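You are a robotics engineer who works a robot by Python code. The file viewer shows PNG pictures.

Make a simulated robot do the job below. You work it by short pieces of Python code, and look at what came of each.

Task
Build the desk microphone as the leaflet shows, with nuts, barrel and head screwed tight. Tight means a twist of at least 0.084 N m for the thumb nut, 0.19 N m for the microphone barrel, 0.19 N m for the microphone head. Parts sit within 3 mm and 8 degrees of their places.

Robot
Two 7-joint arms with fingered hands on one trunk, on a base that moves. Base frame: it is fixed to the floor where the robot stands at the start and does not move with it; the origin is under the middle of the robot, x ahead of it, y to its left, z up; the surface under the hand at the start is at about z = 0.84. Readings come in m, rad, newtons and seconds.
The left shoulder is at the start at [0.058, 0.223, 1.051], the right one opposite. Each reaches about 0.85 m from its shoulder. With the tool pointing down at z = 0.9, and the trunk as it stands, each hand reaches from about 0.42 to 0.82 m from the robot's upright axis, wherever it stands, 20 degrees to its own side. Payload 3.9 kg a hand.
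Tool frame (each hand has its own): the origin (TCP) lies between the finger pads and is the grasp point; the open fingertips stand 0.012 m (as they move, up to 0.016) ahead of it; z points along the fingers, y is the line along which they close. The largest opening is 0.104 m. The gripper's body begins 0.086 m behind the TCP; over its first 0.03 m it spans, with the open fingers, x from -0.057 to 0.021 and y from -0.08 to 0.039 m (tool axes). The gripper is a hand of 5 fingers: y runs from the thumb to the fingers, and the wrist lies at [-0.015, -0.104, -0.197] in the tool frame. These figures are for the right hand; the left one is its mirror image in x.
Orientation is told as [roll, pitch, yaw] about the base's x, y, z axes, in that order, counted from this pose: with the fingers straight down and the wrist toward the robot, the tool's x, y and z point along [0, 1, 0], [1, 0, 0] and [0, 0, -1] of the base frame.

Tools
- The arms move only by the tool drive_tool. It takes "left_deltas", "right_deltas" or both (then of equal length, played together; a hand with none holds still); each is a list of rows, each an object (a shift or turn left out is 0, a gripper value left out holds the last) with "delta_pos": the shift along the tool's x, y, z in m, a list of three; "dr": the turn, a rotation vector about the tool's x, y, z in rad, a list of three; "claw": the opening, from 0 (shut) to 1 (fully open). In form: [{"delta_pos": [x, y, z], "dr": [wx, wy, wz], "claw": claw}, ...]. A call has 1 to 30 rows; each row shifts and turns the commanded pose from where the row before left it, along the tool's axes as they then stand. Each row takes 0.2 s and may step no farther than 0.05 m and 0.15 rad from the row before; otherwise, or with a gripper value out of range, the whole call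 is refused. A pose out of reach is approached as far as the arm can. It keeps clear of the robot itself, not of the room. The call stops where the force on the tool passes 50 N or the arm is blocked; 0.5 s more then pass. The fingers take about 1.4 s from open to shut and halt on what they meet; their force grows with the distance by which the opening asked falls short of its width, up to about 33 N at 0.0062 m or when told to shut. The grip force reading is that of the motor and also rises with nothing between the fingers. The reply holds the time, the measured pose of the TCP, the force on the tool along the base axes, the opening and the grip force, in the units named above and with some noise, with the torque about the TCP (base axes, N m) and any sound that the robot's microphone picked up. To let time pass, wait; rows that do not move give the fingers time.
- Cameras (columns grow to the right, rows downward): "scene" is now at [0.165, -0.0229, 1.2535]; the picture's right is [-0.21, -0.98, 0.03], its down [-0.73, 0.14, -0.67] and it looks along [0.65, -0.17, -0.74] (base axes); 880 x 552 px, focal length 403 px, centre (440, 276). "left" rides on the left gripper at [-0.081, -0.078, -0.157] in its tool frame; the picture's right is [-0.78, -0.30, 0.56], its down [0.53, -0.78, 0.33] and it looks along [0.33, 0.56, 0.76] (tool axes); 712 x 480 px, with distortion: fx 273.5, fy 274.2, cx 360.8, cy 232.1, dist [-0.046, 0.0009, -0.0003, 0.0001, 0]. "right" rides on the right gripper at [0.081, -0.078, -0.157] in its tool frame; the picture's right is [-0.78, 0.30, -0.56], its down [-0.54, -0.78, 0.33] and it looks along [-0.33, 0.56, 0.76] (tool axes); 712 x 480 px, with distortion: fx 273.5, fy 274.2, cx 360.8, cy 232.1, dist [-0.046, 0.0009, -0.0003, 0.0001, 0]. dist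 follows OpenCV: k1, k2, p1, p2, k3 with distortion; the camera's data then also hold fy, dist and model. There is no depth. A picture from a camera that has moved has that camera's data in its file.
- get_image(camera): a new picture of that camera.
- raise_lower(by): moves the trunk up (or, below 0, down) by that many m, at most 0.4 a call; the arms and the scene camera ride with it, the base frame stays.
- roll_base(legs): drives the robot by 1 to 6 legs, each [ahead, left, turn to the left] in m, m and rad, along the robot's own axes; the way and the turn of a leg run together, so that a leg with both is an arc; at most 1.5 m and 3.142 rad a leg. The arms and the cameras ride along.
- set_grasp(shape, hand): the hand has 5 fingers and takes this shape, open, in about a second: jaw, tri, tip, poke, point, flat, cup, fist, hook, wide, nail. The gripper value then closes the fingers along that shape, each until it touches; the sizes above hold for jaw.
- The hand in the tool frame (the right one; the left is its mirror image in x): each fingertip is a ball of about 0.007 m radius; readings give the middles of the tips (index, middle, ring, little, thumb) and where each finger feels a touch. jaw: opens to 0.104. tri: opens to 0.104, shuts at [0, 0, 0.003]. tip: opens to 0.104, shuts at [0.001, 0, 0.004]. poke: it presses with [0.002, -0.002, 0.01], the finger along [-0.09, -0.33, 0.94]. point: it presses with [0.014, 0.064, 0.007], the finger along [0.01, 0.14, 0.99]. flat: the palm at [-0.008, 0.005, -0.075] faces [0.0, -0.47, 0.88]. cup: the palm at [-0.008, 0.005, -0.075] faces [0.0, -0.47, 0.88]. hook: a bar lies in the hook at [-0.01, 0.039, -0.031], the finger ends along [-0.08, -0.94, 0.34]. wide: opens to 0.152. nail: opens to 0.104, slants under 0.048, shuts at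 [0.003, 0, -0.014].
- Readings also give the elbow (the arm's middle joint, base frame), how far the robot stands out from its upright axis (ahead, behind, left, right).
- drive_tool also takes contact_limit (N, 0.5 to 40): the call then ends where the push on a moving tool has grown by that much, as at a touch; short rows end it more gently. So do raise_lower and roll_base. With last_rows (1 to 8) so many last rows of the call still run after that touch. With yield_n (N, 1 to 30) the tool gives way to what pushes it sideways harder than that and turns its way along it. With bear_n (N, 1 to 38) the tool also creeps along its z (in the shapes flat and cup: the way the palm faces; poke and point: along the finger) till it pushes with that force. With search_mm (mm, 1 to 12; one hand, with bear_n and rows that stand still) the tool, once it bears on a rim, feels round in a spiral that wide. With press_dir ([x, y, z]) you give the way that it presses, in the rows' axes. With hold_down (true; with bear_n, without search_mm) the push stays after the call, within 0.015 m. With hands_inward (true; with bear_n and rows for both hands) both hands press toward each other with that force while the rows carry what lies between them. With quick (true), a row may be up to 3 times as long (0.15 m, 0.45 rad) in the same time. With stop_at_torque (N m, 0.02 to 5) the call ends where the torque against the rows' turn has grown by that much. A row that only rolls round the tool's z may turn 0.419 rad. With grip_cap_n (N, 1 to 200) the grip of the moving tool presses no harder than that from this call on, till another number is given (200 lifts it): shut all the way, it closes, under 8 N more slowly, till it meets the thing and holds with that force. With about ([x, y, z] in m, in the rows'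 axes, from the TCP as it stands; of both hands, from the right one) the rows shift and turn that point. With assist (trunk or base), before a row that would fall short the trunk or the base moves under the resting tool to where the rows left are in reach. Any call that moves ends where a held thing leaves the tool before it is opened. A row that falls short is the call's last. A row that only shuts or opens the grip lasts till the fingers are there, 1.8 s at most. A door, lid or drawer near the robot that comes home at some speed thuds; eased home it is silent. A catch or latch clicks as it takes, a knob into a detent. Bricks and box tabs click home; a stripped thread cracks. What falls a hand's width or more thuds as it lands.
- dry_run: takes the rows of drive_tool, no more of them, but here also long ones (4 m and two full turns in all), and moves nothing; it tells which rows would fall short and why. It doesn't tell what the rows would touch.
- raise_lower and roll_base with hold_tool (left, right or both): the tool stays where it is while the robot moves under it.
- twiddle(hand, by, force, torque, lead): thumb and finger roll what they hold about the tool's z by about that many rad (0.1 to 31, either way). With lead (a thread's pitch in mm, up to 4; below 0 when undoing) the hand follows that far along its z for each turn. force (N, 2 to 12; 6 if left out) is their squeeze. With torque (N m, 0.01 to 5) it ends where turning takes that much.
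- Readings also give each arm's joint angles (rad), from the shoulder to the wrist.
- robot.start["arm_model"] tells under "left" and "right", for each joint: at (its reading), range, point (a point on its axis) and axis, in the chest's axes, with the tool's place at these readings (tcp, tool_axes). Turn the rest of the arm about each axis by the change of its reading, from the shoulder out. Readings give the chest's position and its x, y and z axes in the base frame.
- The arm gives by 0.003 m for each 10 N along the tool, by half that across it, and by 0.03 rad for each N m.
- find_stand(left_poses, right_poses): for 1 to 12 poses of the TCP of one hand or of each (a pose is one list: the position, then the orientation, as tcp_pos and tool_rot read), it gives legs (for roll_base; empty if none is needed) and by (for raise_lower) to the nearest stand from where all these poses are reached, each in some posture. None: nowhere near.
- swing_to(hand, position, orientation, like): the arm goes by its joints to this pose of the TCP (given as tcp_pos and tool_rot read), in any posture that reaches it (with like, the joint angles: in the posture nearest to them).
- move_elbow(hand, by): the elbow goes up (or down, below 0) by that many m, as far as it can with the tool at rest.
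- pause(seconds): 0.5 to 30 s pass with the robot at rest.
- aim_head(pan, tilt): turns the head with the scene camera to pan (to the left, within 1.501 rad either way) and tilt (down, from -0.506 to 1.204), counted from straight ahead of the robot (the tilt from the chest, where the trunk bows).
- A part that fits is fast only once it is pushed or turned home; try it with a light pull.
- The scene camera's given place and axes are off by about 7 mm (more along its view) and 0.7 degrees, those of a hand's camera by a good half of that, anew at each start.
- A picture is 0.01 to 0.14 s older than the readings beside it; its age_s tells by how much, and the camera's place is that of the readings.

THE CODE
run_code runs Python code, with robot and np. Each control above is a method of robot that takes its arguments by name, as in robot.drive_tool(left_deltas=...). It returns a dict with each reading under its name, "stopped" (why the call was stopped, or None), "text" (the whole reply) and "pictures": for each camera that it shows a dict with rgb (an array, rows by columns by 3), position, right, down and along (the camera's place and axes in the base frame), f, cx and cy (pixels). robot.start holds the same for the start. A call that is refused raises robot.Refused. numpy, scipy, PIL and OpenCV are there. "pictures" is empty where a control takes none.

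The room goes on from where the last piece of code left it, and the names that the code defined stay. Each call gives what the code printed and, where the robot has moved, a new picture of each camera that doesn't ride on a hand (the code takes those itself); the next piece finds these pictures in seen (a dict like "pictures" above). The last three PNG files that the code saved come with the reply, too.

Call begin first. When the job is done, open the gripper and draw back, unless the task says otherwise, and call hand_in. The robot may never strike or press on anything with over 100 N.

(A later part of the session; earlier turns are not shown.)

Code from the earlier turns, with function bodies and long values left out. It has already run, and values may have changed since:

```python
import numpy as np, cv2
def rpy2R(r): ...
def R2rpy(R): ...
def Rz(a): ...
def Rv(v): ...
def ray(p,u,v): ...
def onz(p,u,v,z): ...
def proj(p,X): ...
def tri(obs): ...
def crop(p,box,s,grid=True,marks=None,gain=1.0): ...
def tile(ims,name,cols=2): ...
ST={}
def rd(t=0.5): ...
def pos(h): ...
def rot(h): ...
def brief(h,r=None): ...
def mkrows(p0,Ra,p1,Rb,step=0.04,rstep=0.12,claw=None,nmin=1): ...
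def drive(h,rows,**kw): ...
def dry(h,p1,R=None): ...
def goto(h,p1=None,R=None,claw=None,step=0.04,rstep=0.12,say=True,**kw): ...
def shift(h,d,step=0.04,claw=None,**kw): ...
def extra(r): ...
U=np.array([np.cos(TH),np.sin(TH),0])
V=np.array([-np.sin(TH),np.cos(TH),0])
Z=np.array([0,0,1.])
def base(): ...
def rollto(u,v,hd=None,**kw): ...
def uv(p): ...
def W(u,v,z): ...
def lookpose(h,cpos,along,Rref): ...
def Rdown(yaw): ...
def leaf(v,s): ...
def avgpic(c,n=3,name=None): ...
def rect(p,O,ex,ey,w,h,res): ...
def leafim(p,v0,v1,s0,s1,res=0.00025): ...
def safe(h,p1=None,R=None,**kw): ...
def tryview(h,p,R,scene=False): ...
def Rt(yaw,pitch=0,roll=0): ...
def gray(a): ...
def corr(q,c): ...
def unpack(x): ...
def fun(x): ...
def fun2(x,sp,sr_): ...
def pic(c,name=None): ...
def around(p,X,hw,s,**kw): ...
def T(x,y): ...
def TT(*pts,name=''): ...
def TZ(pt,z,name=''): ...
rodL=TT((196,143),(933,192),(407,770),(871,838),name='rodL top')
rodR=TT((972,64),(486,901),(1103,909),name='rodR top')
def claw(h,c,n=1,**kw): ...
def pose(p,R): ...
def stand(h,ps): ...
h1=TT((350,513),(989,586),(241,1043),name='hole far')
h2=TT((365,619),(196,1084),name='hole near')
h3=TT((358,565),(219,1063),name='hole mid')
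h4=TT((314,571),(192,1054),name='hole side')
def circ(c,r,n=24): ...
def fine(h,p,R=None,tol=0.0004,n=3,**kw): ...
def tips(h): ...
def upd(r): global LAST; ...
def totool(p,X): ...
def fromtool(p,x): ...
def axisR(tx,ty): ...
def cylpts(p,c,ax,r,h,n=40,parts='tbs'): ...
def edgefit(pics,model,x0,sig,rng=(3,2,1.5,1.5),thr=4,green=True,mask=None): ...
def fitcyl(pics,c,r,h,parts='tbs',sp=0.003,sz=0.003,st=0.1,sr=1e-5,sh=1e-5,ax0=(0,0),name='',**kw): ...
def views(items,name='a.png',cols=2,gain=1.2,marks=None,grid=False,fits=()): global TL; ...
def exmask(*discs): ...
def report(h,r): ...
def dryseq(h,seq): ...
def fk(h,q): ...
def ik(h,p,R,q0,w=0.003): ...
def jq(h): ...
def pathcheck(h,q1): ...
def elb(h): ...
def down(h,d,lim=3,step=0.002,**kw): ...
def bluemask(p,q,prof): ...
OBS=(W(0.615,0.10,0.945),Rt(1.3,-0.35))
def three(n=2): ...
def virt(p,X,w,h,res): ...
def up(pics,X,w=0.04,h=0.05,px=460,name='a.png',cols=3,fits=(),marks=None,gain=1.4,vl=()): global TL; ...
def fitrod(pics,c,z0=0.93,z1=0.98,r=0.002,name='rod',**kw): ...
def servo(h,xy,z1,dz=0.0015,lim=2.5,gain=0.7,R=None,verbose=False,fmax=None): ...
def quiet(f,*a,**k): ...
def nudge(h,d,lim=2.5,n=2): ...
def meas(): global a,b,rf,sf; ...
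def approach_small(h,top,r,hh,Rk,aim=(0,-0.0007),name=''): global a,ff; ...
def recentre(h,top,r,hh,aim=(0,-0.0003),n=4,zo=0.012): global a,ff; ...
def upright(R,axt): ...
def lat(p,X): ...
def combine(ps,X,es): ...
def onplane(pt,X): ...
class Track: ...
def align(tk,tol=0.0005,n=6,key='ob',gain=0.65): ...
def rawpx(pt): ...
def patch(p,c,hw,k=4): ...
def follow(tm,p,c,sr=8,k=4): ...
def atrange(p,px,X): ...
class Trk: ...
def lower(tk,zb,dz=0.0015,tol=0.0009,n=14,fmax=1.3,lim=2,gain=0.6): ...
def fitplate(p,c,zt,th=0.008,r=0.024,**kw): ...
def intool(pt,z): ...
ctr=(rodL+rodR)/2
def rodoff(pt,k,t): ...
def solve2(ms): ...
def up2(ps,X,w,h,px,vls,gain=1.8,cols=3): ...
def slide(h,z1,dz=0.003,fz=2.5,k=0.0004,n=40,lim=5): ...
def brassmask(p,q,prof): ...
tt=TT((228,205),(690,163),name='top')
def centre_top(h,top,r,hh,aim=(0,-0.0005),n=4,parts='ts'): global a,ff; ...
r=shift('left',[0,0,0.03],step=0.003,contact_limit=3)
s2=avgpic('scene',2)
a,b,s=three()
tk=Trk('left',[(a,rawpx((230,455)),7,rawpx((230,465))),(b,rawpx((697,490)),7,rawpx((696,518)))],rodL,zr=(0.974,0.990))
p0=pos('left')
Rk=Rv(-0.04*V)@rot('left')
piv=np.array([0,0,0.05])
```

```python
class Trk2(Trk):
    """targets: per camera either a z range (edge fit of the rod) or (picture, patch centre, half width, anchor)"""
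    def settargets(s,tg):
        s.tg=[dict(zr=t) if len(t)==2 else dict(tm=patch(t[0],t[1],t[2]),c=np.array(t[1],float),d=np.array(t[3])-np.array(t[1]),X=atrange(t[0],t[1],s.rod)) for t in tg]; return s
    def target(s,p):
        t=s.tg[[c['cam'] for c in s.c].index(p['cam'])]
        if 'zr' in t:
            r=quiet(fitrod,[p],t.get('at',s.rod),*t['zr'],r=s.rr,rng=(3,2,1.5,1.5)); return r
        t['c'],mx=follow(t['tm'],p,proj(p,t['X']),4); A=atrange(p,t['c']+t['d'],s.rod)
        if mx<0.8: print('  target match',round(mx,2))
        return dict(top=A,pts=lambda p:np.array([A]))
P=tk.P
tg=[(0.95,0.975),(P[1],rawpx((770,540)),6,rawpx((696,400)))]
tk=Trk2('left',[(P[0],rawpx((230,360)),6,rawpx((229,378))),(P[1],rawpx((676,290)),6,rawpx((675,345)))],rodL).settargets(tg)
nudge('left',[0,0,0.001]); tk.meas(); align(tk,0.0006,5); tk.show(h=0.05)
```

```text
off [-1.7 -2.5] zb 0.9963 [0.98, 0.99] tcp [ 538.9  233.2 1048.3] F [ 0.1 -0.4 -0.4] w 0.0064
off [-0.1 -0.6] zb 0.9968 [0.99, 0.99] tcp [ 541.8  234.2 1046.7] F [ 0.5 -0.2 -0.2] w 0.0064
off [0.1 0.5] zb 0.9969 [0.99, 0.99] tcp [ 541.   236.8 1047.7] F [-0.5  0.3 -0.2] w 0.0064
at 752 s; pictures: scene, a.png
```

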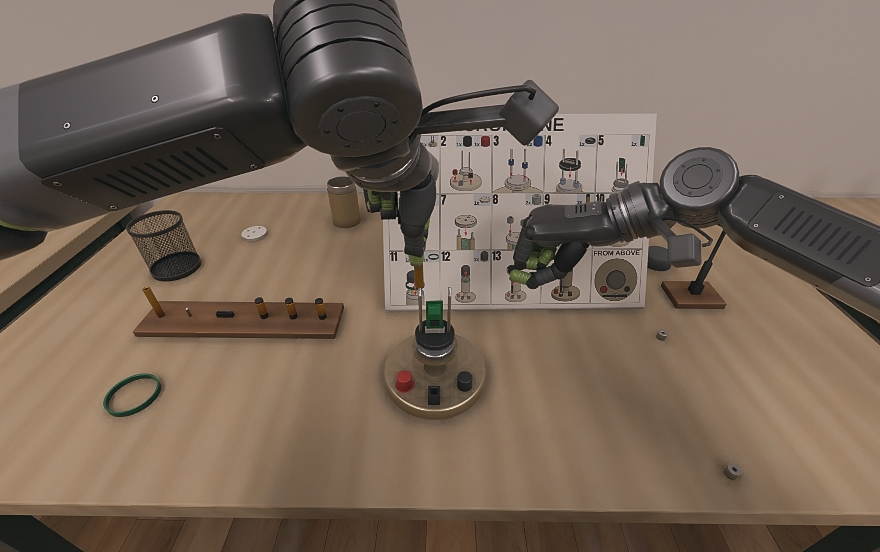

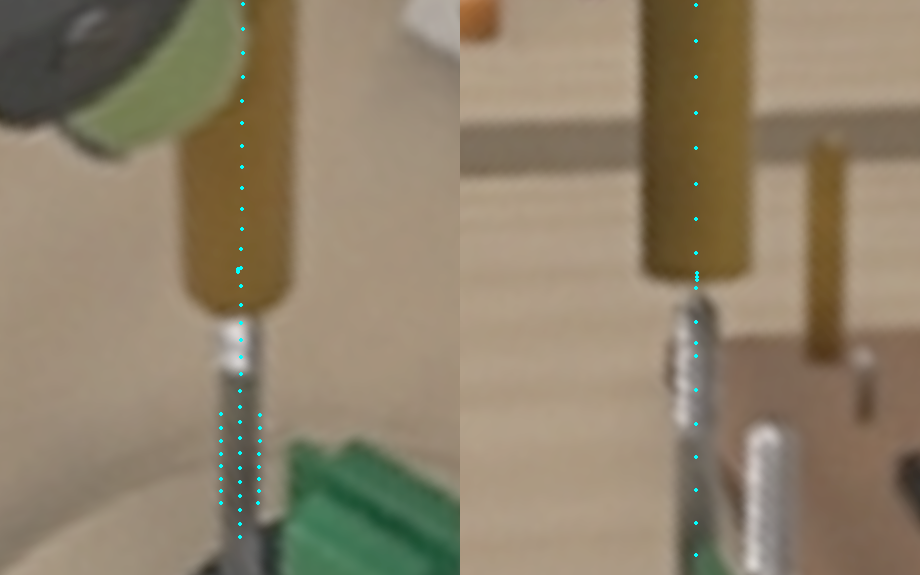

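```python
tk.tg[0]['zr']=(0.94,0.962)
lower(tk,0.988,n=12,dz=0.002,fmax=1.0)
a,b,s=three()
up([a,b,s],np.r_[rodL[:2],1.0],0.055,0.095,gain=1.5,vl=[rodL],px=400)
```

```text
off [0.4 0.6] zb 0.9944 [0.98, 0.92] tcp [ 541.9  233.8 1045.9] F [-0.2  0.2 -0. ] w 0.0064
off [0.4 0.4] zb 0.9927 [0.98, 0.94] tcp [ 540.7  233.6 1042.5] F [-0.  -0.3 -0.2] w 0.0053
off [ 0.4 -0.6] zb 0.9910 [0.98, 0.95] tcp [ 542.   234.1 1041.7] F [ 0.2  0.2 -0.6] w 0.0062
off [-0.5 -0.3] zb 0.9890 [0.98, 0.9] tcp [ 539.4  233.9 1039.5] F [ 0.2 -0.2 -0.3] w 0.0075
off [ 0.1 -0.1] zb 0.9871 [0.97, 0.89] tcp [ 540.   233.6 1037.6] F [ 0.1  0.2 -0.1] w 0.0065
end None
at 760 s; pictures: scene, a.png
```

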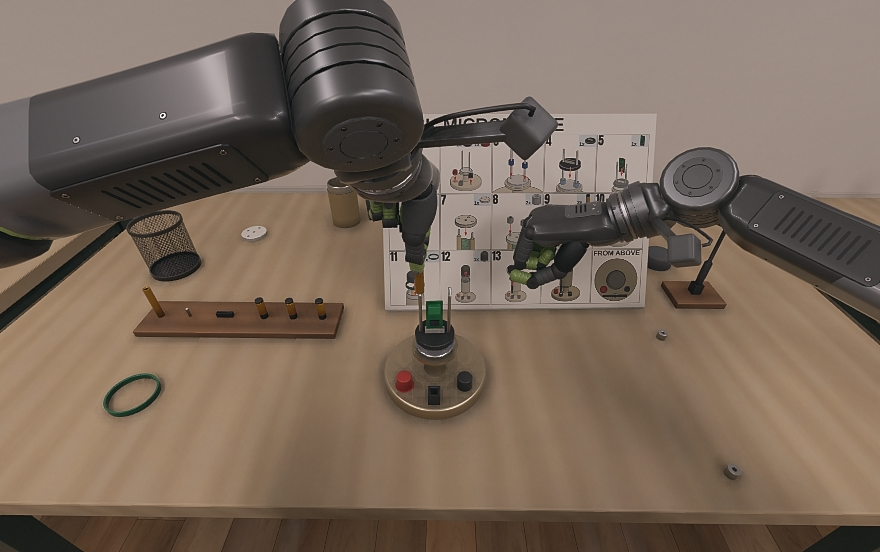

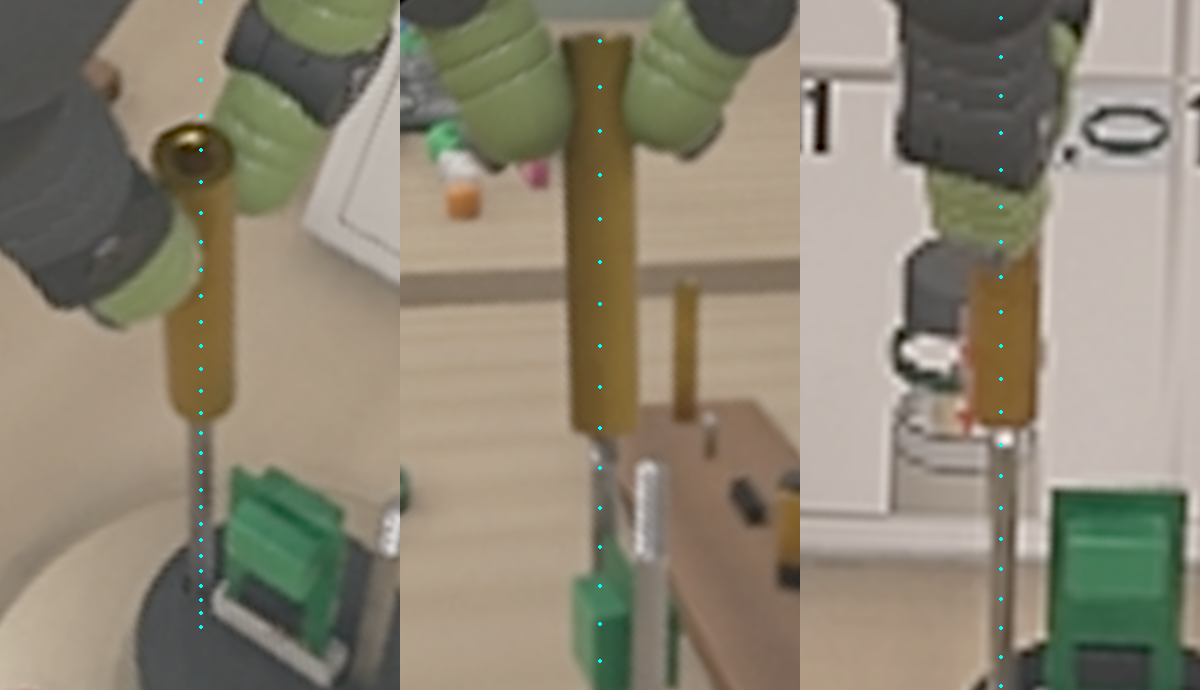

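```python
nudge('left',0.0007*U-0.002*Z)
slide('left',0.986,dz=0.004,fz=1.8)
a,b,s=three()
up([a,b,s],np.r_[rodL[:2],0.96],0.06,0.095,gain=1.5,px=400)
```

```text
reached
[0.5411 0.2355 0.9863] F [ 0.2 -0.1  0. ]
tips [[-0.8, 10.9, 4.1], [7.4, -2.8, -59.6], [-0.5, -10.1, 2.8]] w 0.0035 g 6.1 ['left_touch: [[-0.0012, 0.0046, 0.0042], -, -, -, [0.0001, -0.0039, 0.0042]]']
at 775 s; pictures: scene, a.png
```

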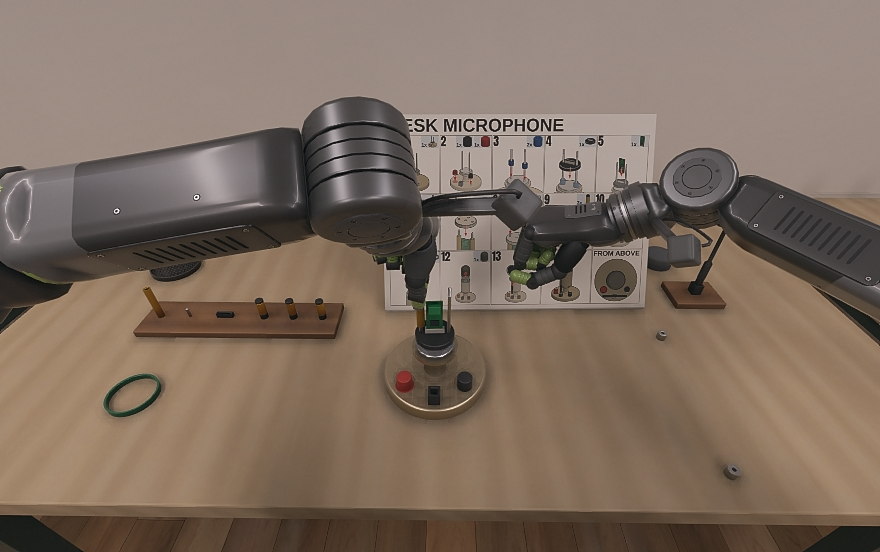

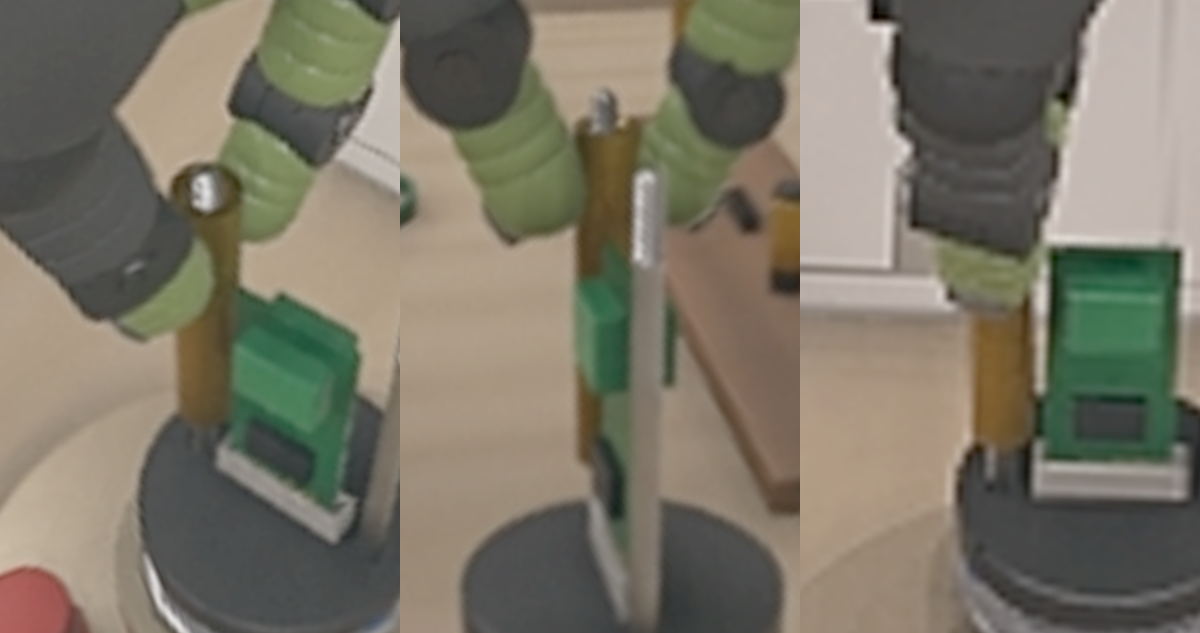

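```python
slide('left',0.9755,dz=0.002,fz=1.0,lim=2.5)
drive('left',[{'claw':c} for c in (0.08,0.12,0.16,0.2,0.24,0.24)]); rd()
shift('left',[0,0,0.045],step=0.005,contact_limit=3); print(ST['stopped']); rd()
a,b,s=three()
up([b,s],np.r_[ctr[:2],0.96],0.06,0.085,gain=1.5,px=400,name='b.png')
Rk=Rt(0); tt=W(0.6503,0.6413,0.9037)
safe('left',W(0.58,0.42,1.04),Rk,step=0.03,say=False)
safe('left',np.r_[tt[:2],0.97],Rk,step=0.03,say=False); goto('left',np.r_[tt[:2],0.925],Rk,step=0.01,say=False); rd(); a=avgpic('left',2); s=avgpic('scene',2)
up([a,s],tt-[0,0,0.01],0.05,0.05,gain=1.5,marks=[tt],px=400)
```

```text
reached
[0.5424 0.2348 0.9756] F [-0.2 -0.1  0.2]
tips [[-0.8, 10.9, 4.1], [7.4, -2.8, -59.6], [-0.2, -10.8, 3.2]] w 0.0049 g 6.7 ['left_touch: [[-0.0005, 0.0051, 0.0039], -, -, -, [-0.0004, -0.0036, 0.0034]]']
None
L t=794 p [0.8544 0.3286 0.9702] rpy [-0.002 -0.002 -0.416] F [-0.6, 0.0, 0.3] T [-0.02, 0.01, 0.0] w 0.0216 g 0.0 | stop: None
  off by 0.0065 m 0.003 rad
at 796 s; pictures: scene, b.png, a.png
```

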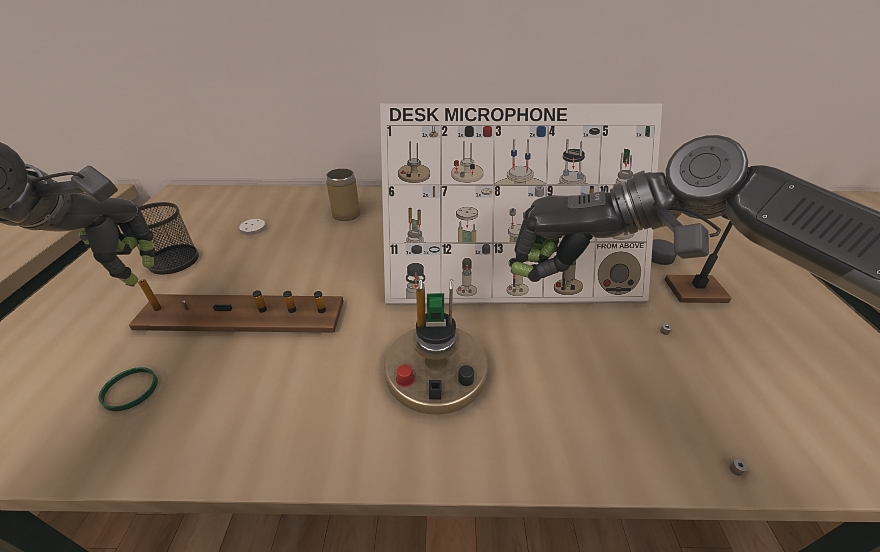

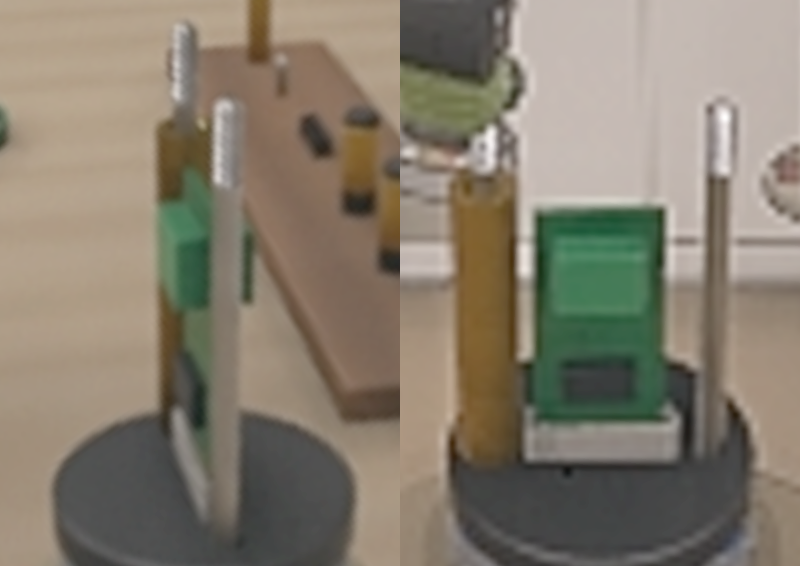

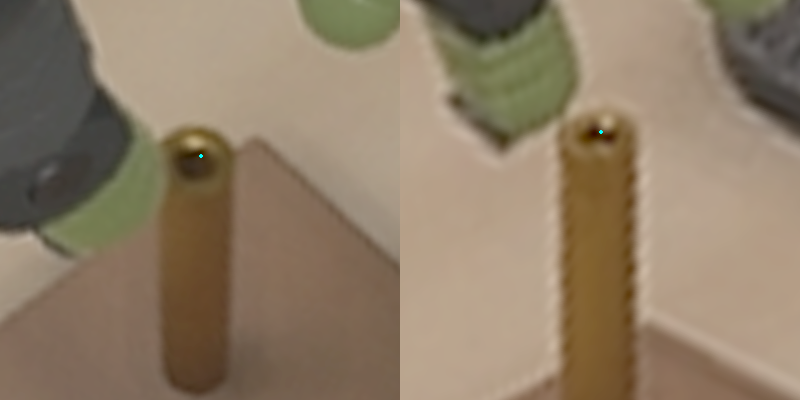

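```python
tt=TZ((197,160),0.9037)
goto('left',np.r_[tt[:2],tt[2]+0.012],Rk,step=0.005,contact_limit=3,say=False); rd()
goto('left',np.r_[tt[:2],tt[2]-0.003],Rk,step=0.003,contact_limit=3,say=False); rd()
centre_top('left',tt,0.0047,0.03,n=5); t=totool(a,ff['top'])
assert abs(t[0])<0.001 and abs(t[1])<0.002
claw('left',0,grip_cap_n=6); rd(); tips('left')
r=shift('left',[0,0,0.04],step=0.003,contact_limit=3); report('left',r); tips('left')
assert not r['stopped'] and ST['left_grip_width']>0.003
Rk=Rv(-0.03*V)@Rt(0.0)
safe('left',np.r_[pos('left')[:2],1.03],step=0.012,say=False)
safe('left',W(0.57,0.36,1.07),Rk,step=0.02,say=False)
safe('left',np.r_[rodR[:2],1.07],Rk,step=0.015,say=False)
fine('left',np.r_[rodR[:2],1.056]-0.002*U,Rk,step=0.005,tol=0.001,n=2,contact_limit=3); tips('left')
a,b,s=three()
up([a,b,s],np.r_[rodR[:2],1.02],0.055,0.095,gain=1.5,vl=[rodR])
```

```text
[0.6496 0.6412 0.9037]
 in tool [-1.3 -2.4 -1.6] r 0.0049
 in tool [ 0.4 -0.6 -1.1] r 0.0049
tips [[-0.3, 8.8, 4.3], [9.9, -2.6, -53.2], [0.1, -10.8, 3.0]] w 0.0044 g 3.2 ['left_touch: [[0.0012, 0.0037, 0.0047], -, -, -, [0.0006, -0.0047, 0.0035]]']
None []
at [0.6491 0.6407 0.9426] rpy [ 0.005  0.    -0.415] F [-0.1  0.2 -0.2] w 0.0044 g 2.4
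tips [[-0.3, 8.8, 4.3], [9.9, -2.6, -53.2], [0.1, -10.8, 3.0]] w 0.0044 g 2.4 ['left_touch: [[0.001, 0.0043, 0.0042], -, -, -, [0.0009, -0.0041, 0.003]]']
L t=816 p [ 0.5745 -0.0406  1.0683] rpy [ 0.002 -0.031 -0.415] F [0.2, -0.1, -0.4] T [0.02, -0.05, -0.03] w 0.0044 g 2.9 | stop: None
  off by 0.0040 m 0.004 rad
L t=820 p [ 0.575  -0.0382  1.0557] rpy [ 0.003 -0.029 -0.425] F [0.7, -0.5, 0.0] T [0.02, 0.0, 0.04] w 0.0044 g 2.9 | stop: None
tips [[-0.3, 8.8, 4.3], [9.9, -3.1, -53.3], [0.1, -10.8, 3.0]] w 0.0044 g 2.9 ['left_touch: [[-0.0003, 0.004, 0.0043], -, -, -, [-0.0004, -0.0049, 0.0029]]']
at 820 s; pictures: scene, a.png
```

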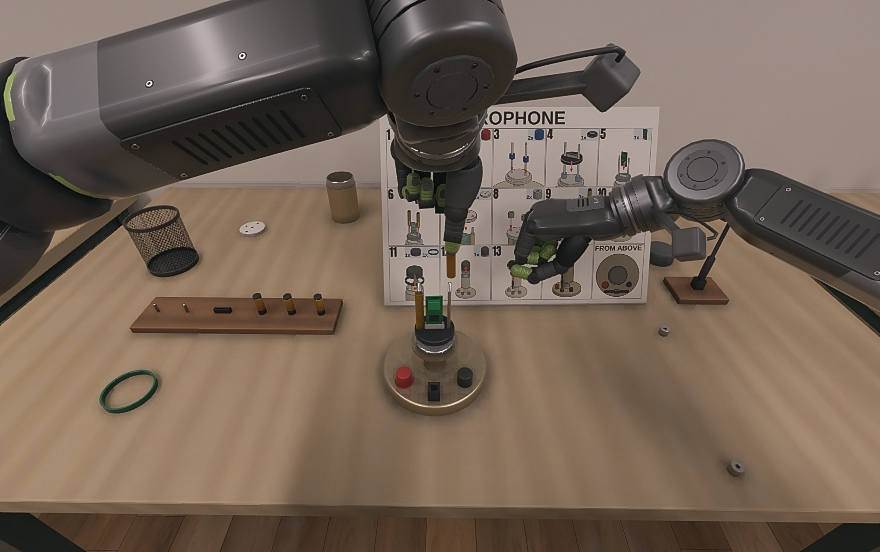

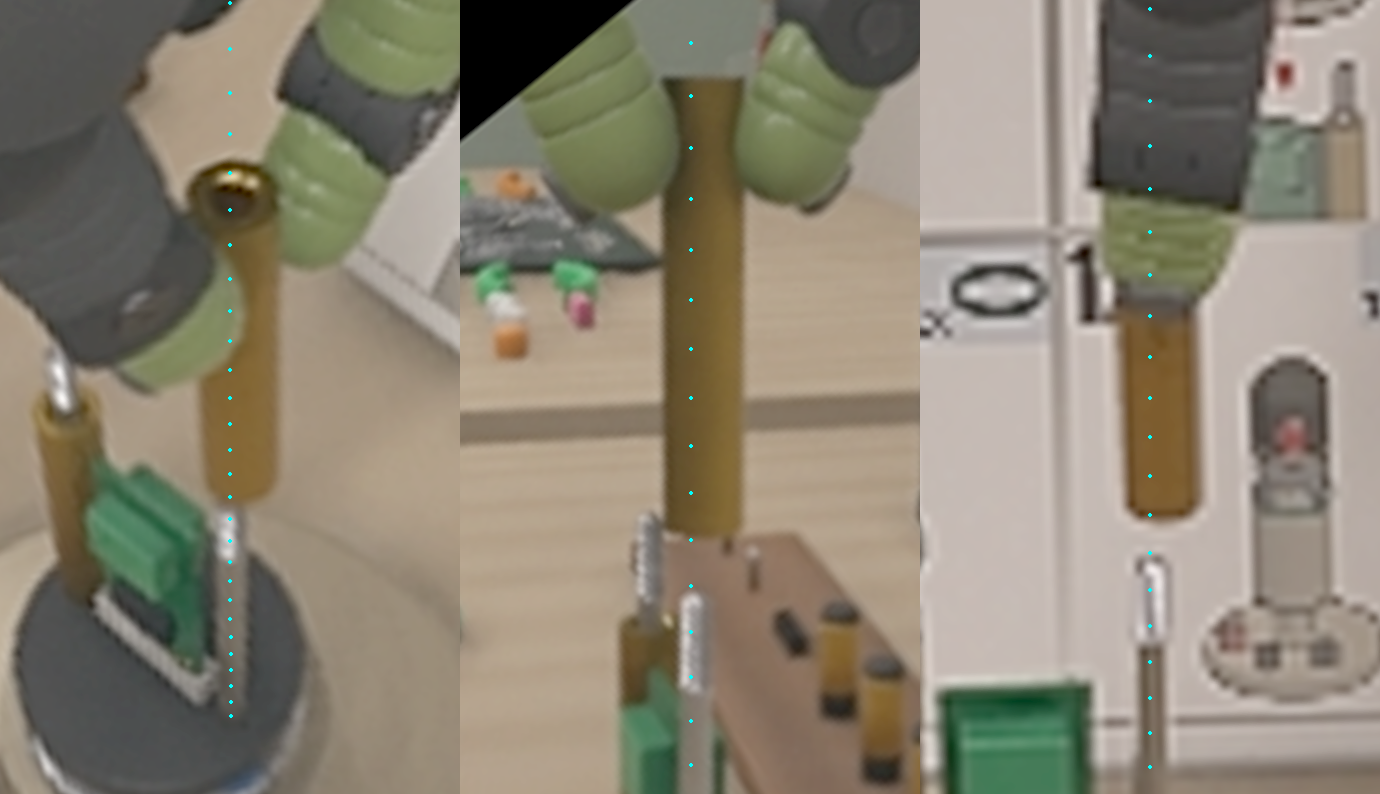

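```python
tk=Trk2('left',[(s,rawpx((1163,480)),6,rawpx((1163,510))),(b,rawpx((704,495)),7,rawpx((704,533)))],rodR).settargets([(s,rawpx((1152,650)),5,rawpx((1152,590))),(b,rawpx((697,680)),6,rawpx((694,610)))])
tk.meas(); align(tk,0.0006,4); lower(tk,0.9985,n=10); tk.show(h=0.045,px=400)
```

```text
off [ 1.  -1.4] zb 1.0031 [1.0, 1.0] tcp [ 541.   198.5 1055.7] F [-0.2 -0.1  0.1] w 0.0044
off [ 0.1 -0.3] zb 1.0030 [0.99, 1.0] tcp [ 541.7  199.  1055.4] F [ 0.3 -0.2  0. ] w 0.0044
off [ 0.2 -0.4] zb 1.0019 [0.99, 0.99] tcp [ 541.1  199.4 1054.3] F [-0.2 -0.4 -0.2] w 0.0044
off [-0.5  0.5] zb 1.0015 [0.98, 0.98] tcp [ 539.5  200.  1051.8] F [ 0.1  0.1 -0.3] w 0.0044
off [-0.2  0.4] zb 1.0025 [0.97, 0.97] tcp [ 540.1  200.8 1050.6] F [-0.6 -0.1 -0.4] w 0.0044
off [0.2 0.2] zb 1.0029 [0.97, 0.97] tcp [ 540.3  199.8 1049.6] F [-0.2  0.1 -0.2] w 0.0044
off [ 0.3 -0.1] zb 1.0031 [0.97, 0.97] tcp [ 540.6  200.3 1048. ] F [ 0.4  0.6 -0.5] w 0.0044
off [ 0.5 -0. ] zb 1.0029 [0.98, 0.97] tcp [ 542.   200.9 1047.6] F [ 0.2 -0.4 -0.4] w 0.0044
off [-0.3  0.1] zb 1.0031 [0.98, 0.97] tcp [ 540.6  200.5 1045.7] F [ 0.1 -0.1  0.2] w 0.0044
off [-0.1  0. ] zb 1.0037 [0.97, 0.97] tcp [ 540.5  199.6 1043.2] F [-0.2 -0.1 -0.1] w 0.0044
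  target match 0.74
off [ 0.2 -0.8] zb 1.0059 [0.98, 0.97] tcp [ 541.7  199.  1042.1] F [ 0.5  0.  -0.3] w 0.0044
  target match 0.78
  target match 0.64
off [-0.5  0.2] zb 1.0025 [0.98, 0.97] tcp [ 540.7  200.  1041.3] F [-0.   0.  -0.5] w 0.0044
at 834 s; pictures: scene, a.png
```

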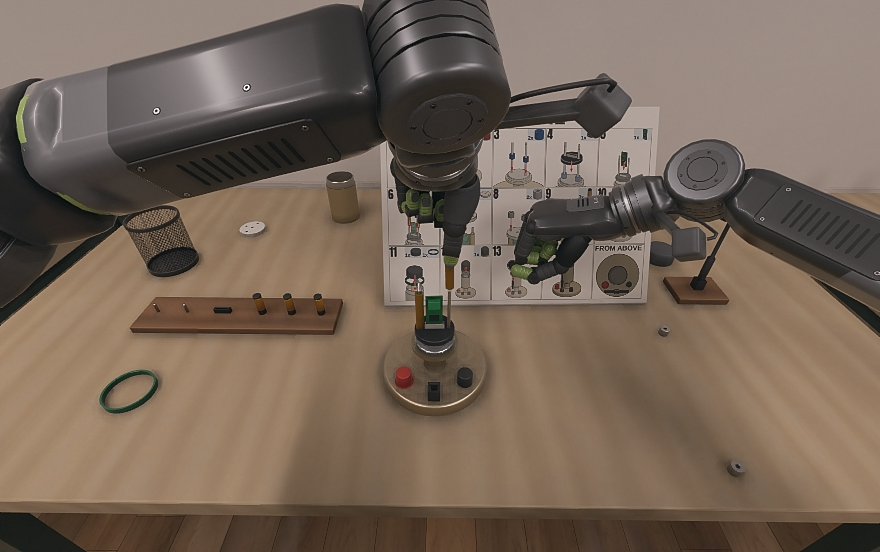

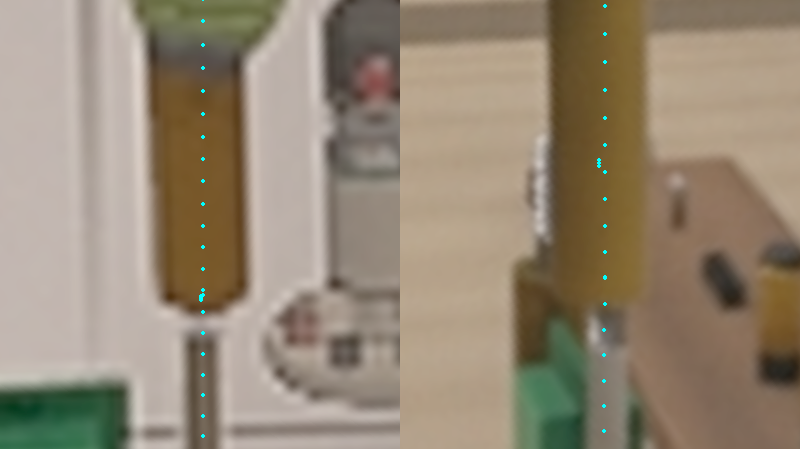

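```python
nudge('left',-0.0008*V-0.002*Z)
slide('left',0.986,dz=0.004,fz=1.8)
slide('left',0.977,dz=0.002,fz=1.0,lim=2.5)
drive('left',[{'claw':c} for c in (0.08,0.12,0.16,0.2,0.24,0.24)]); rd()
shift('left',[0,0,0.06],step=0.005,contact_limit=3); print(ST['stopped'])
safe('left',W(0.55,0.32,1.05),Rt(-0.4),step=0.02,say=False); rd()
a,b,s=three()
up([a,b,s],np.r_[ctr[:2],0.96],0.06,0.085,gain=1.5,px=400)
```

```text
reached
[0.5417 0.1987 0.9856] F [-0.1  0.  -0.8]
tips [[-0.3, 8.8, 4.3], [9.9, -3.1, -53.3], [0.1, -10.8, 3.0]] w 0.0043 g 3.4 ['left_touch: [[-0.0009, 0.004, 0.0039], -, -, -, [0.0008, -0.0049, 0.0031]]']
reached
[0.542  0.1996 0.9775] F [ 0.4 -0.8 -0.2]
tips [[-0.3, 8.8, 4.3], [9.9, -3.1, -53.3], [0.1, -10.8, 3.0]] w 0.0043 g 3.5 ['left_touch: [[-0.0005, 0.005, 0.0033], -, -, -, [0.0012, -0.0055, 0.0031]]']
None
at 867 s; pictures: scene, a.png
```

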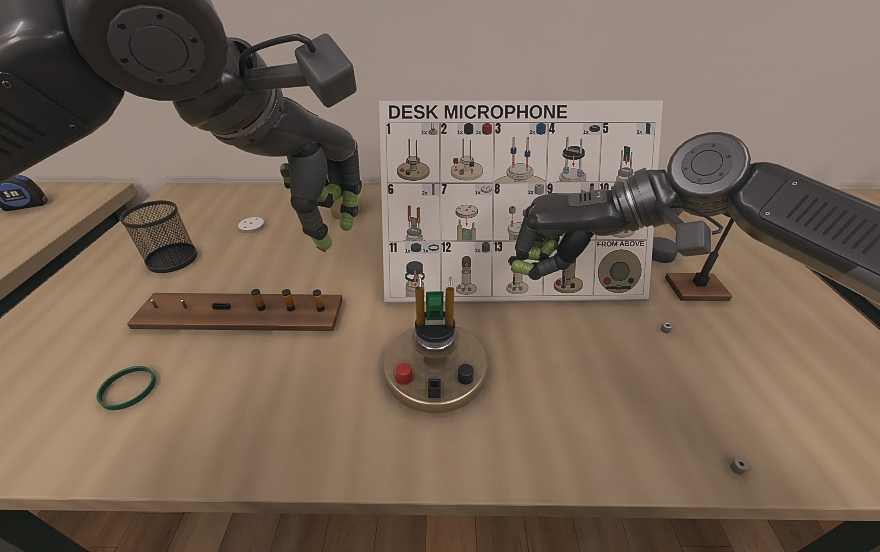

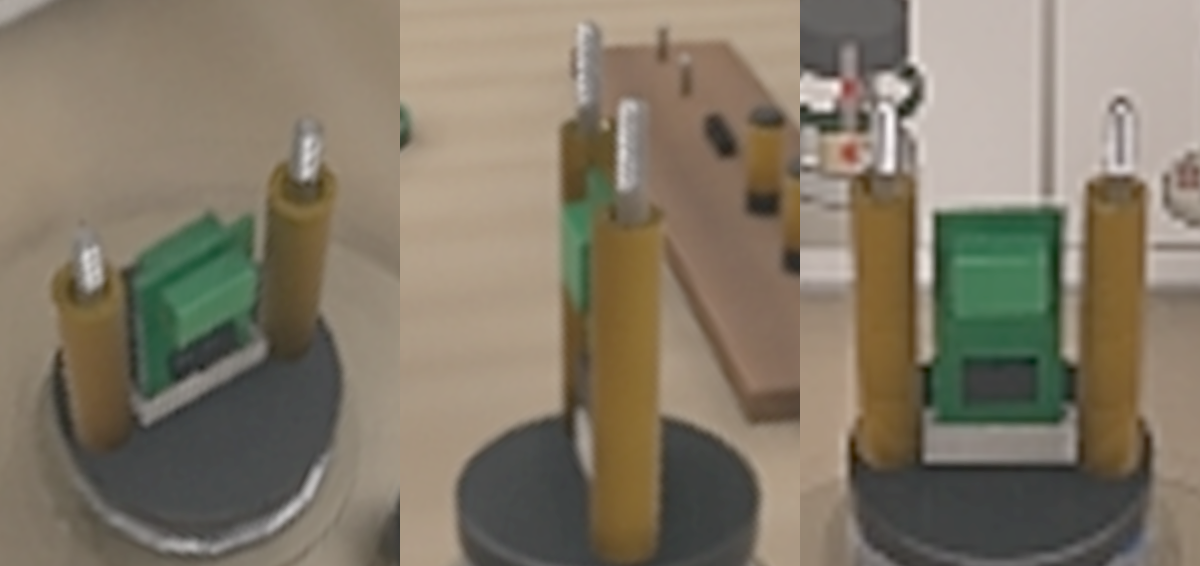

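```python
safe('right',W(0.5,0.0,1.05),Rt(1.0,-0.2),say=False); safe('right',W(0.36,-0.10,1.14),Rt(0.5),say=False)
safe('left',W(0.5,0.42,1.10),Rt(0.2),say=False)
upd(robot.set_grasp(shape='tri',hand='left')); claw('left',0.62)
rollto(0.03,0.40); rollto(0.19,0.40); upd(robot.aim_head(pan=0.15,tilt=0.5))
Rk=Rt(0.7,-0.012); wc=h3.copy()
print(dryseq('left',[(np.r_[wc[:2],1.02],Rk),(np.r_[wc[:2],0.85],Rk)]))
safe('left',np.r_[wc[:2],1.02],Rk,say=False); safe('left',np.r_[wc[:2],0.90],Rk,step=0.015,contact_limit=3); rd(); elb('left'); a=avgpic('left',2); s=avgpic('scene',2)
up([a,s],wc,0.07,0.07,gain=1.0,marks=[h1,h2,h3,h4],px=500)
```

```text
R t=870 p [ 0.2835 -0.2382  1.1402] rpy [ 0.004 -0.003  0.085] F [0.0, -0.8, -0.1] T [0.02, -0.01, -0.02] w 0.0001 g 0.0 | stop: None
  off by 0.0050 m 0.006 rad
base uv [ 0.0295  0.4072 -0.412 ] None []
base uv [ 0.1913  0.3964 -0.416 ] None []
every row is in reach
L t=887 p [1.0612 0.1696 0.8992] rpy [ 0.003 -0.013  0.284] F [-0.4, 0.3, 0.1] T [0.04, 0.03, 0.04] w 0.0644 g 0.0 | stop: None
elbow [0.5647 0.708  1.0853] [ 1.881  0.339 -1.653  1.049  1.047 -1.499  1.424]
at 887 s; pictures: scene, a.png
```

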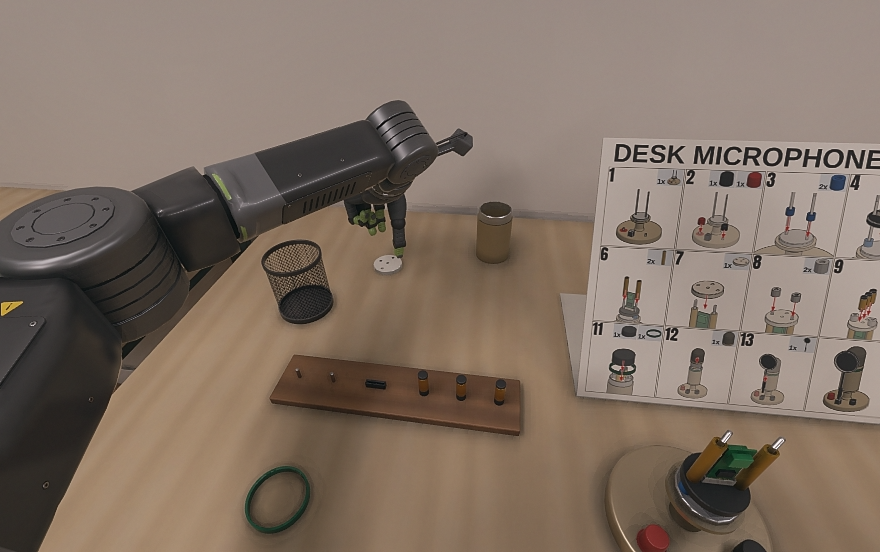

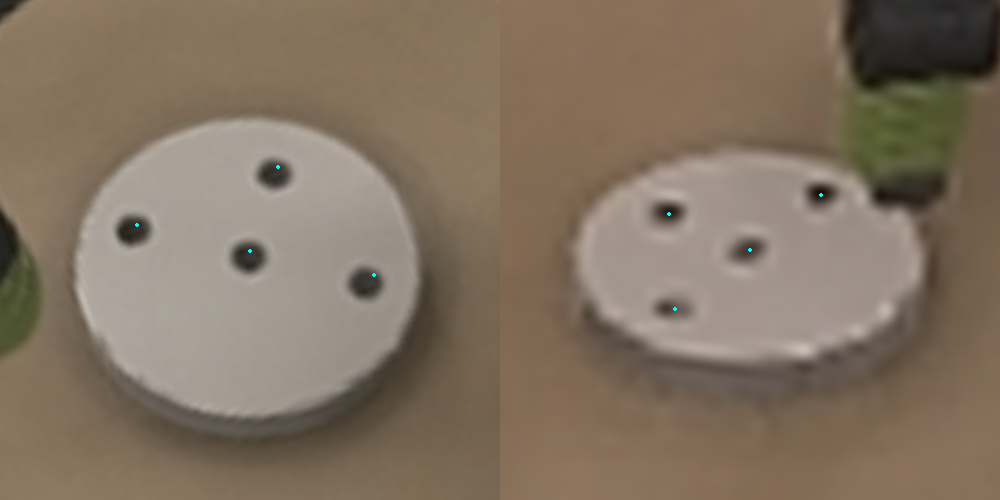

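```python
wc=TZ((248,256),0.8475)
goto('left',np.r_[wc[:2],0.859],Rk,step=0.008,contact_limit=3,say=False); down('left',0.012,2.5); tips('left')
pf=dict(top=wc)
for i in range(4):
    a=avgpic('left',2); pf=fitplate(a,pf['top'],pos('left')[2]-0.012,th=0.007,rng=(4,3,2,1.5)); t=totool(a,pf['top']); print(t*1000,pf['h'],pf['r'])
    e=t[:2]-[0.0003,0.0003]
    if (abs(e[0])<0.0008 and abs(e[1])<0.0015) or i==3: break
    nudge('left',[0,0,0.0015]); nudge('left',rot('left')@np.r_[0.6*e,0]); quiet(down,'left',0.005,2.5)
assert abs(e[0])<0.002
r=drive('left',[{'claw':0.0}],grip_cap_n=8,bear_n=3); report('left',r); tips('left')
a=avgpic('left',2); pf=fitplate(a,pf['top'],pos('left')[2]-0.012,th=0.007); t0=totool(a,pf['top']); print(t0)
shift('left',[0,0,0.02],step=0.005); print(ST['stopped']); rd(2); tips('left'); c=avgpic('left',2)
f3=fitcyl([c],fromtool(c,t0),0.024,0.0065,sr=0.0001,sz=0.001,st=0.05,parts='tb',name='disc'); print(totool(c,f3['top']),totool(c,f3['bot']))
views([(a,pf['top'],(50,50),5),(c,f3['top'],(50,50),5)],gain=1.2)
```

```text
[0.9007 0.5889 0.8475]
down: [0.9008 0.5903 0.8519] F [-0.5  0.3  0.8] w 0.0641 stop: stopped in row 6 (left hand): the force on the tool changed  []
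tips [[-9.4, 38.7, 4.1], [9.4, 39.6, 4.1], [0.4, -40.1, 3.0]] w 0.0641 g 0.1 ['left_touch: [-, -, -, -, [-0.0036, -0.0454, 0.0111]]']
[0.2255 0.6605 5.0007] 0.007045136392907576 0.02408178903299685
None []
at [0.9013 0.5903 0.8519] rpy [ 0.002 -0.011  0.284] F [ 0.1 -0.1  4.7] w 0.042 g 8.2
tips [[-8.9, 26.8, 4.0], [9.0, 25.7, 4.2], [0.1, -31.9, 3.0]] w 0.042 g 8.2 ['left_touch: [[-0.0074, 0.0221, 0.004], [0.0072, 0.0218, 0.0044], -, -, [-0.0014, -0.0284, 0.0059]]']
[-0.0008 -0.0009  0.005 ]
None
tips [[-8.9, 26.8, 4.0], [9.0, 25.7, 4.2], [0.1, -31.9, 3.0]] w 0.042 g 7.8 ['left_touch: [[-0.0068, 0.0215, 0.0038], [0.0062, 0.0212, 0.0045], -, -, [0.0004, -0.0258, 0.0038]]']
disc top [0.8995 0.5889 0.8658] bot [0.8995 0.5891 0.8593] lean(u,v) deg [ 0.4 -1.1] r 0.0240 h 0.0065 {'n': [47], 'inl': 40, 'med': 0.11}
[-0.0005 -0.0021  0.0052] [-0.0004 -0.0022  0.0117]
at 898 s; pictures: scene, a.png
```

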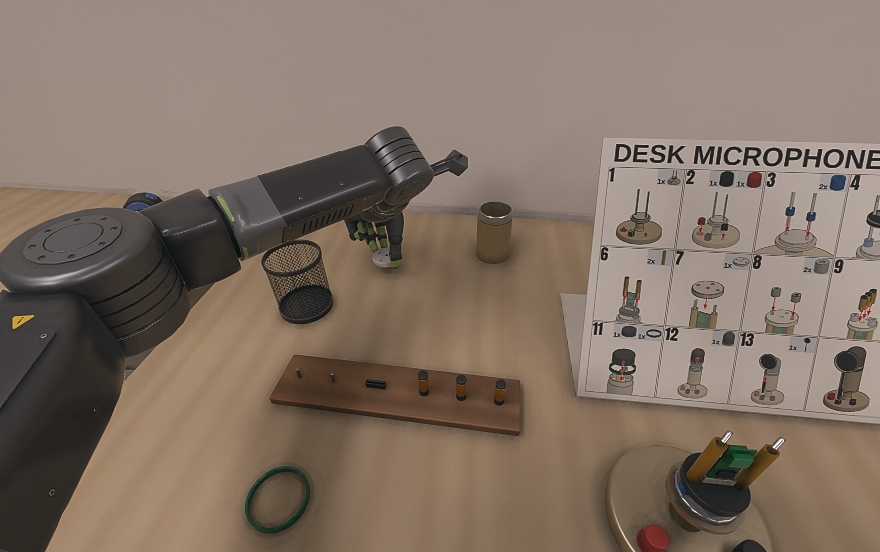

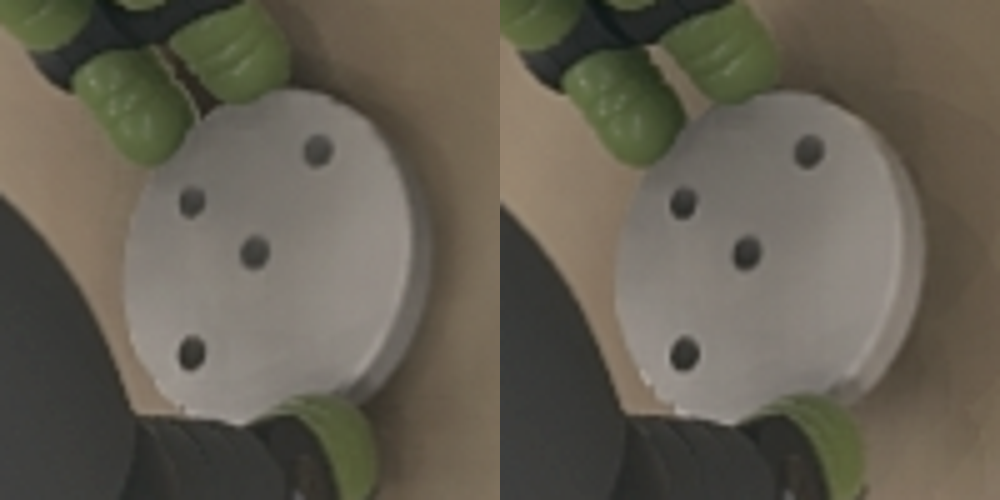

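```python
H1,H2,H3,H4=[intool(p_,0.0052) for p_ in ((809,150),(685,353),(747,253),(683,203))]; print(H1,H2,H3,H4,np.linalg.norm(H1-H2),np.linalg.norm(H3-H4))
dv=H2-H1; ang=np.arctan2(dv[1],dv[0]); print(ang)   # direction of the hole that goes left, in tool x,y
yawp=-0.018+ang
Rk=Rt(yawp,-0.012); print(yawp,uv(Rk@dv),uv(Rk@(H4-H3)))
safe('left',np.r_[pos('left')[:2],1.0],step=0.012,say=False)
safe('left',W(0.70,0.56,1.06),Rt(0.1,-0.012),step=0.015,rstep=0.05,say=False); tips('left')
rollto(0.03,0.40); rollto(0.03,0.217); upd(robot.aim_head(pan=0,tilt=0.5)); tips('left')
safe('right',W(0.55,0.0,1.05),OBS[1],say=False); safe('right',*OBS,step=0.02,say=False)
db=H3+[0,0,0.0068]
safe('left',np.r_[ctr[:2],1.03]-Rk@db,Rk,step=0.015,rstep=0.05,say=False)
fine('left',np.r_[ctr[:2],1.003]-Rk@db,Rk,step=0.006,tol=0.001,n=2,contact_limit=3); tips('left')
a,b,s=three()
up([a,b,s],np.r_[ctr[:2],0.998],0.062,0.065,vl=[rodL,rodR],gain=1.2)
```

```text
[-0.0146  0.0069  0.0052] [ 0.0144 -0.0101  0.0052] [-0.0001 -0.0017  0.0052] [0.0074 0.0106 0.0052] 0.03364488318345923 0.01443695764409601
-0.5300787972135675
-0.5480787972135676 [ 0.0006  0.0336 -0.0002] [ 0.0144 -0.0001  0.0001]
tips [[-8.9, 26.8, 4.0], [8.3, 26.2, 4.2], [0.3, -31.1, 2.9]] w 0.0412 g 8.8 ['left_touch: [[-0.0071, 0.0217, 0.0053], [0.0063, 0.0223, 0.0056], -, -, [-0.0006, -0.0258, 0.0056]]', "left joints allow a turn about the tool's z of: [2.618, -2.094]"]
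base uv [ 0.0358  0.4012 -0.418 ] stopped in leg 1: the held thing left the tool; the commanded pose is now the measured one ['heard: thud', 'stopped in leg 1: the held thing left the tool; the commanded pose is now the measured one']
base uv [ 0.0276  0.2168 -0.414 ] None []
tips [[-9.0, 3.2, 4.0], [9.2, 2.1, 3.2], [0.2, -4.9, 2.4]] w 0.0 g 7.6 []
L t=919 p [ 0.5814 -0.0267  1.0411] rpy [ 0.004 -0.006 -0.966] F [0.2, 0.3, -0.2] T [-0.03, 0.01, 0.03] w 0.0 g 7.8 | stop: None
  off by 0.0048 m 0.007 rad
L t=922 p [ 0.5858 -0.0205  1.0155] rpy [ 0.002 -0.014 -0.964] F [0.6, 0.0, -0.5] T [0.03, 0.02, 0.0] w 0.0 g 8.3 | stop: None
tips [[-9.0, 3.2, 4.0], [9.2, 2.1, 3.2], [0.2, -4.9, 2.4]] w 0.0 g 8.3 []
at 922 s; pictures: scene, a.png
```

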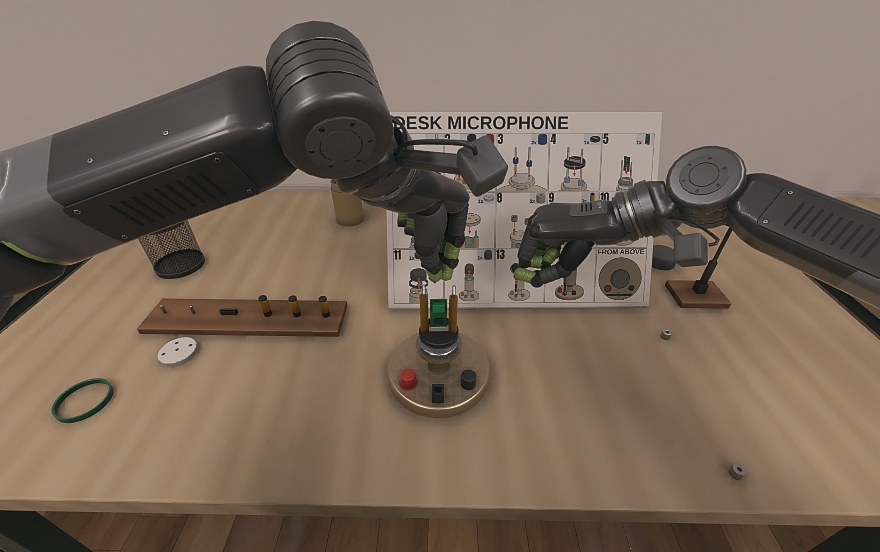

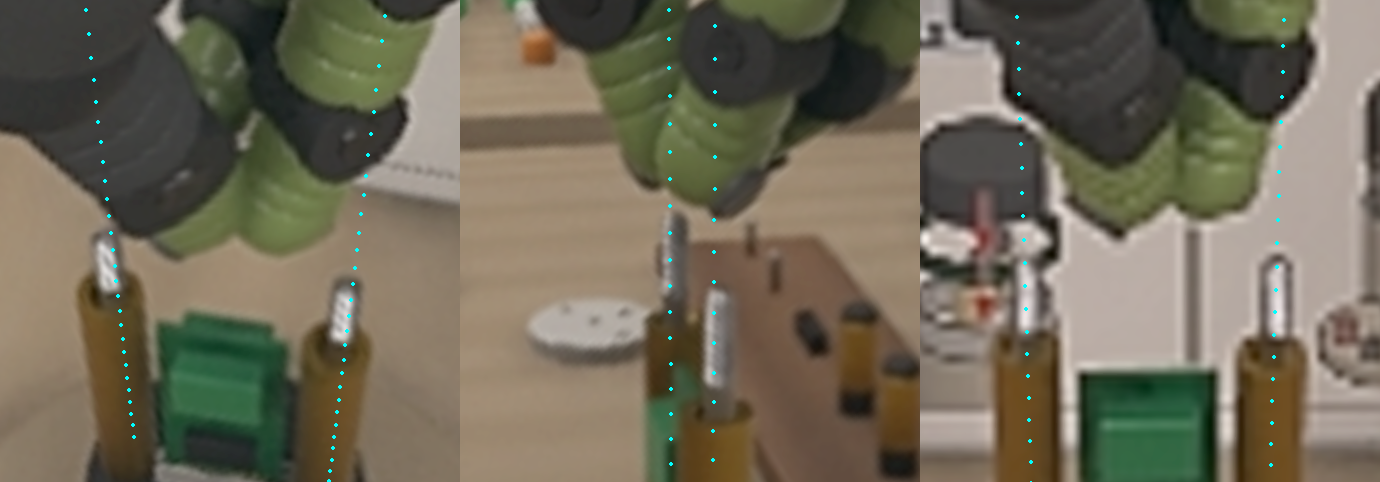

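```python
def upd(r):
    global LAST; LAST=r
    ST.update({k:v for k,v in r.items() if k not in('pictures',)})
    if r.get('stopped') and 'left the tool' in r['stopped']: raise RuntimeError(r['stopped'])
    return r
wd=onz(s,178,349,0.8475); rg=onz(s,83,400,0.844); print(uv(wd),uv(rg))
safe('left',W(0.55,0.33,1.06),Rt(-0.3),say=False); claw('left',0.62)
safe('left',np.r_[wd[:2],0.99],Rt(0),say=False); safe('left',np.r_[wd[:2],0.92],Rt(0),step=0.015,contact_limit=3); rd(); a=avgpic('left',2); s=avgpic('scene',2)
up([a,s],wd,0.07,0.07,gain=1.1,px=500)
```

```text
[0.5774 0.5847 0.8475] [0.4953 0.6632 0.844 ]
L t=929 p [0.7657 0.2997 0.9202] rpy [ 0.004 -0.007 -0.42 ] F [1.0, 0.4, -0.7] T [-0.01, -0.02, -0.03] w 0.064 g 0.0 | stop: None
at 930 s; pictures: scene, a.png
```

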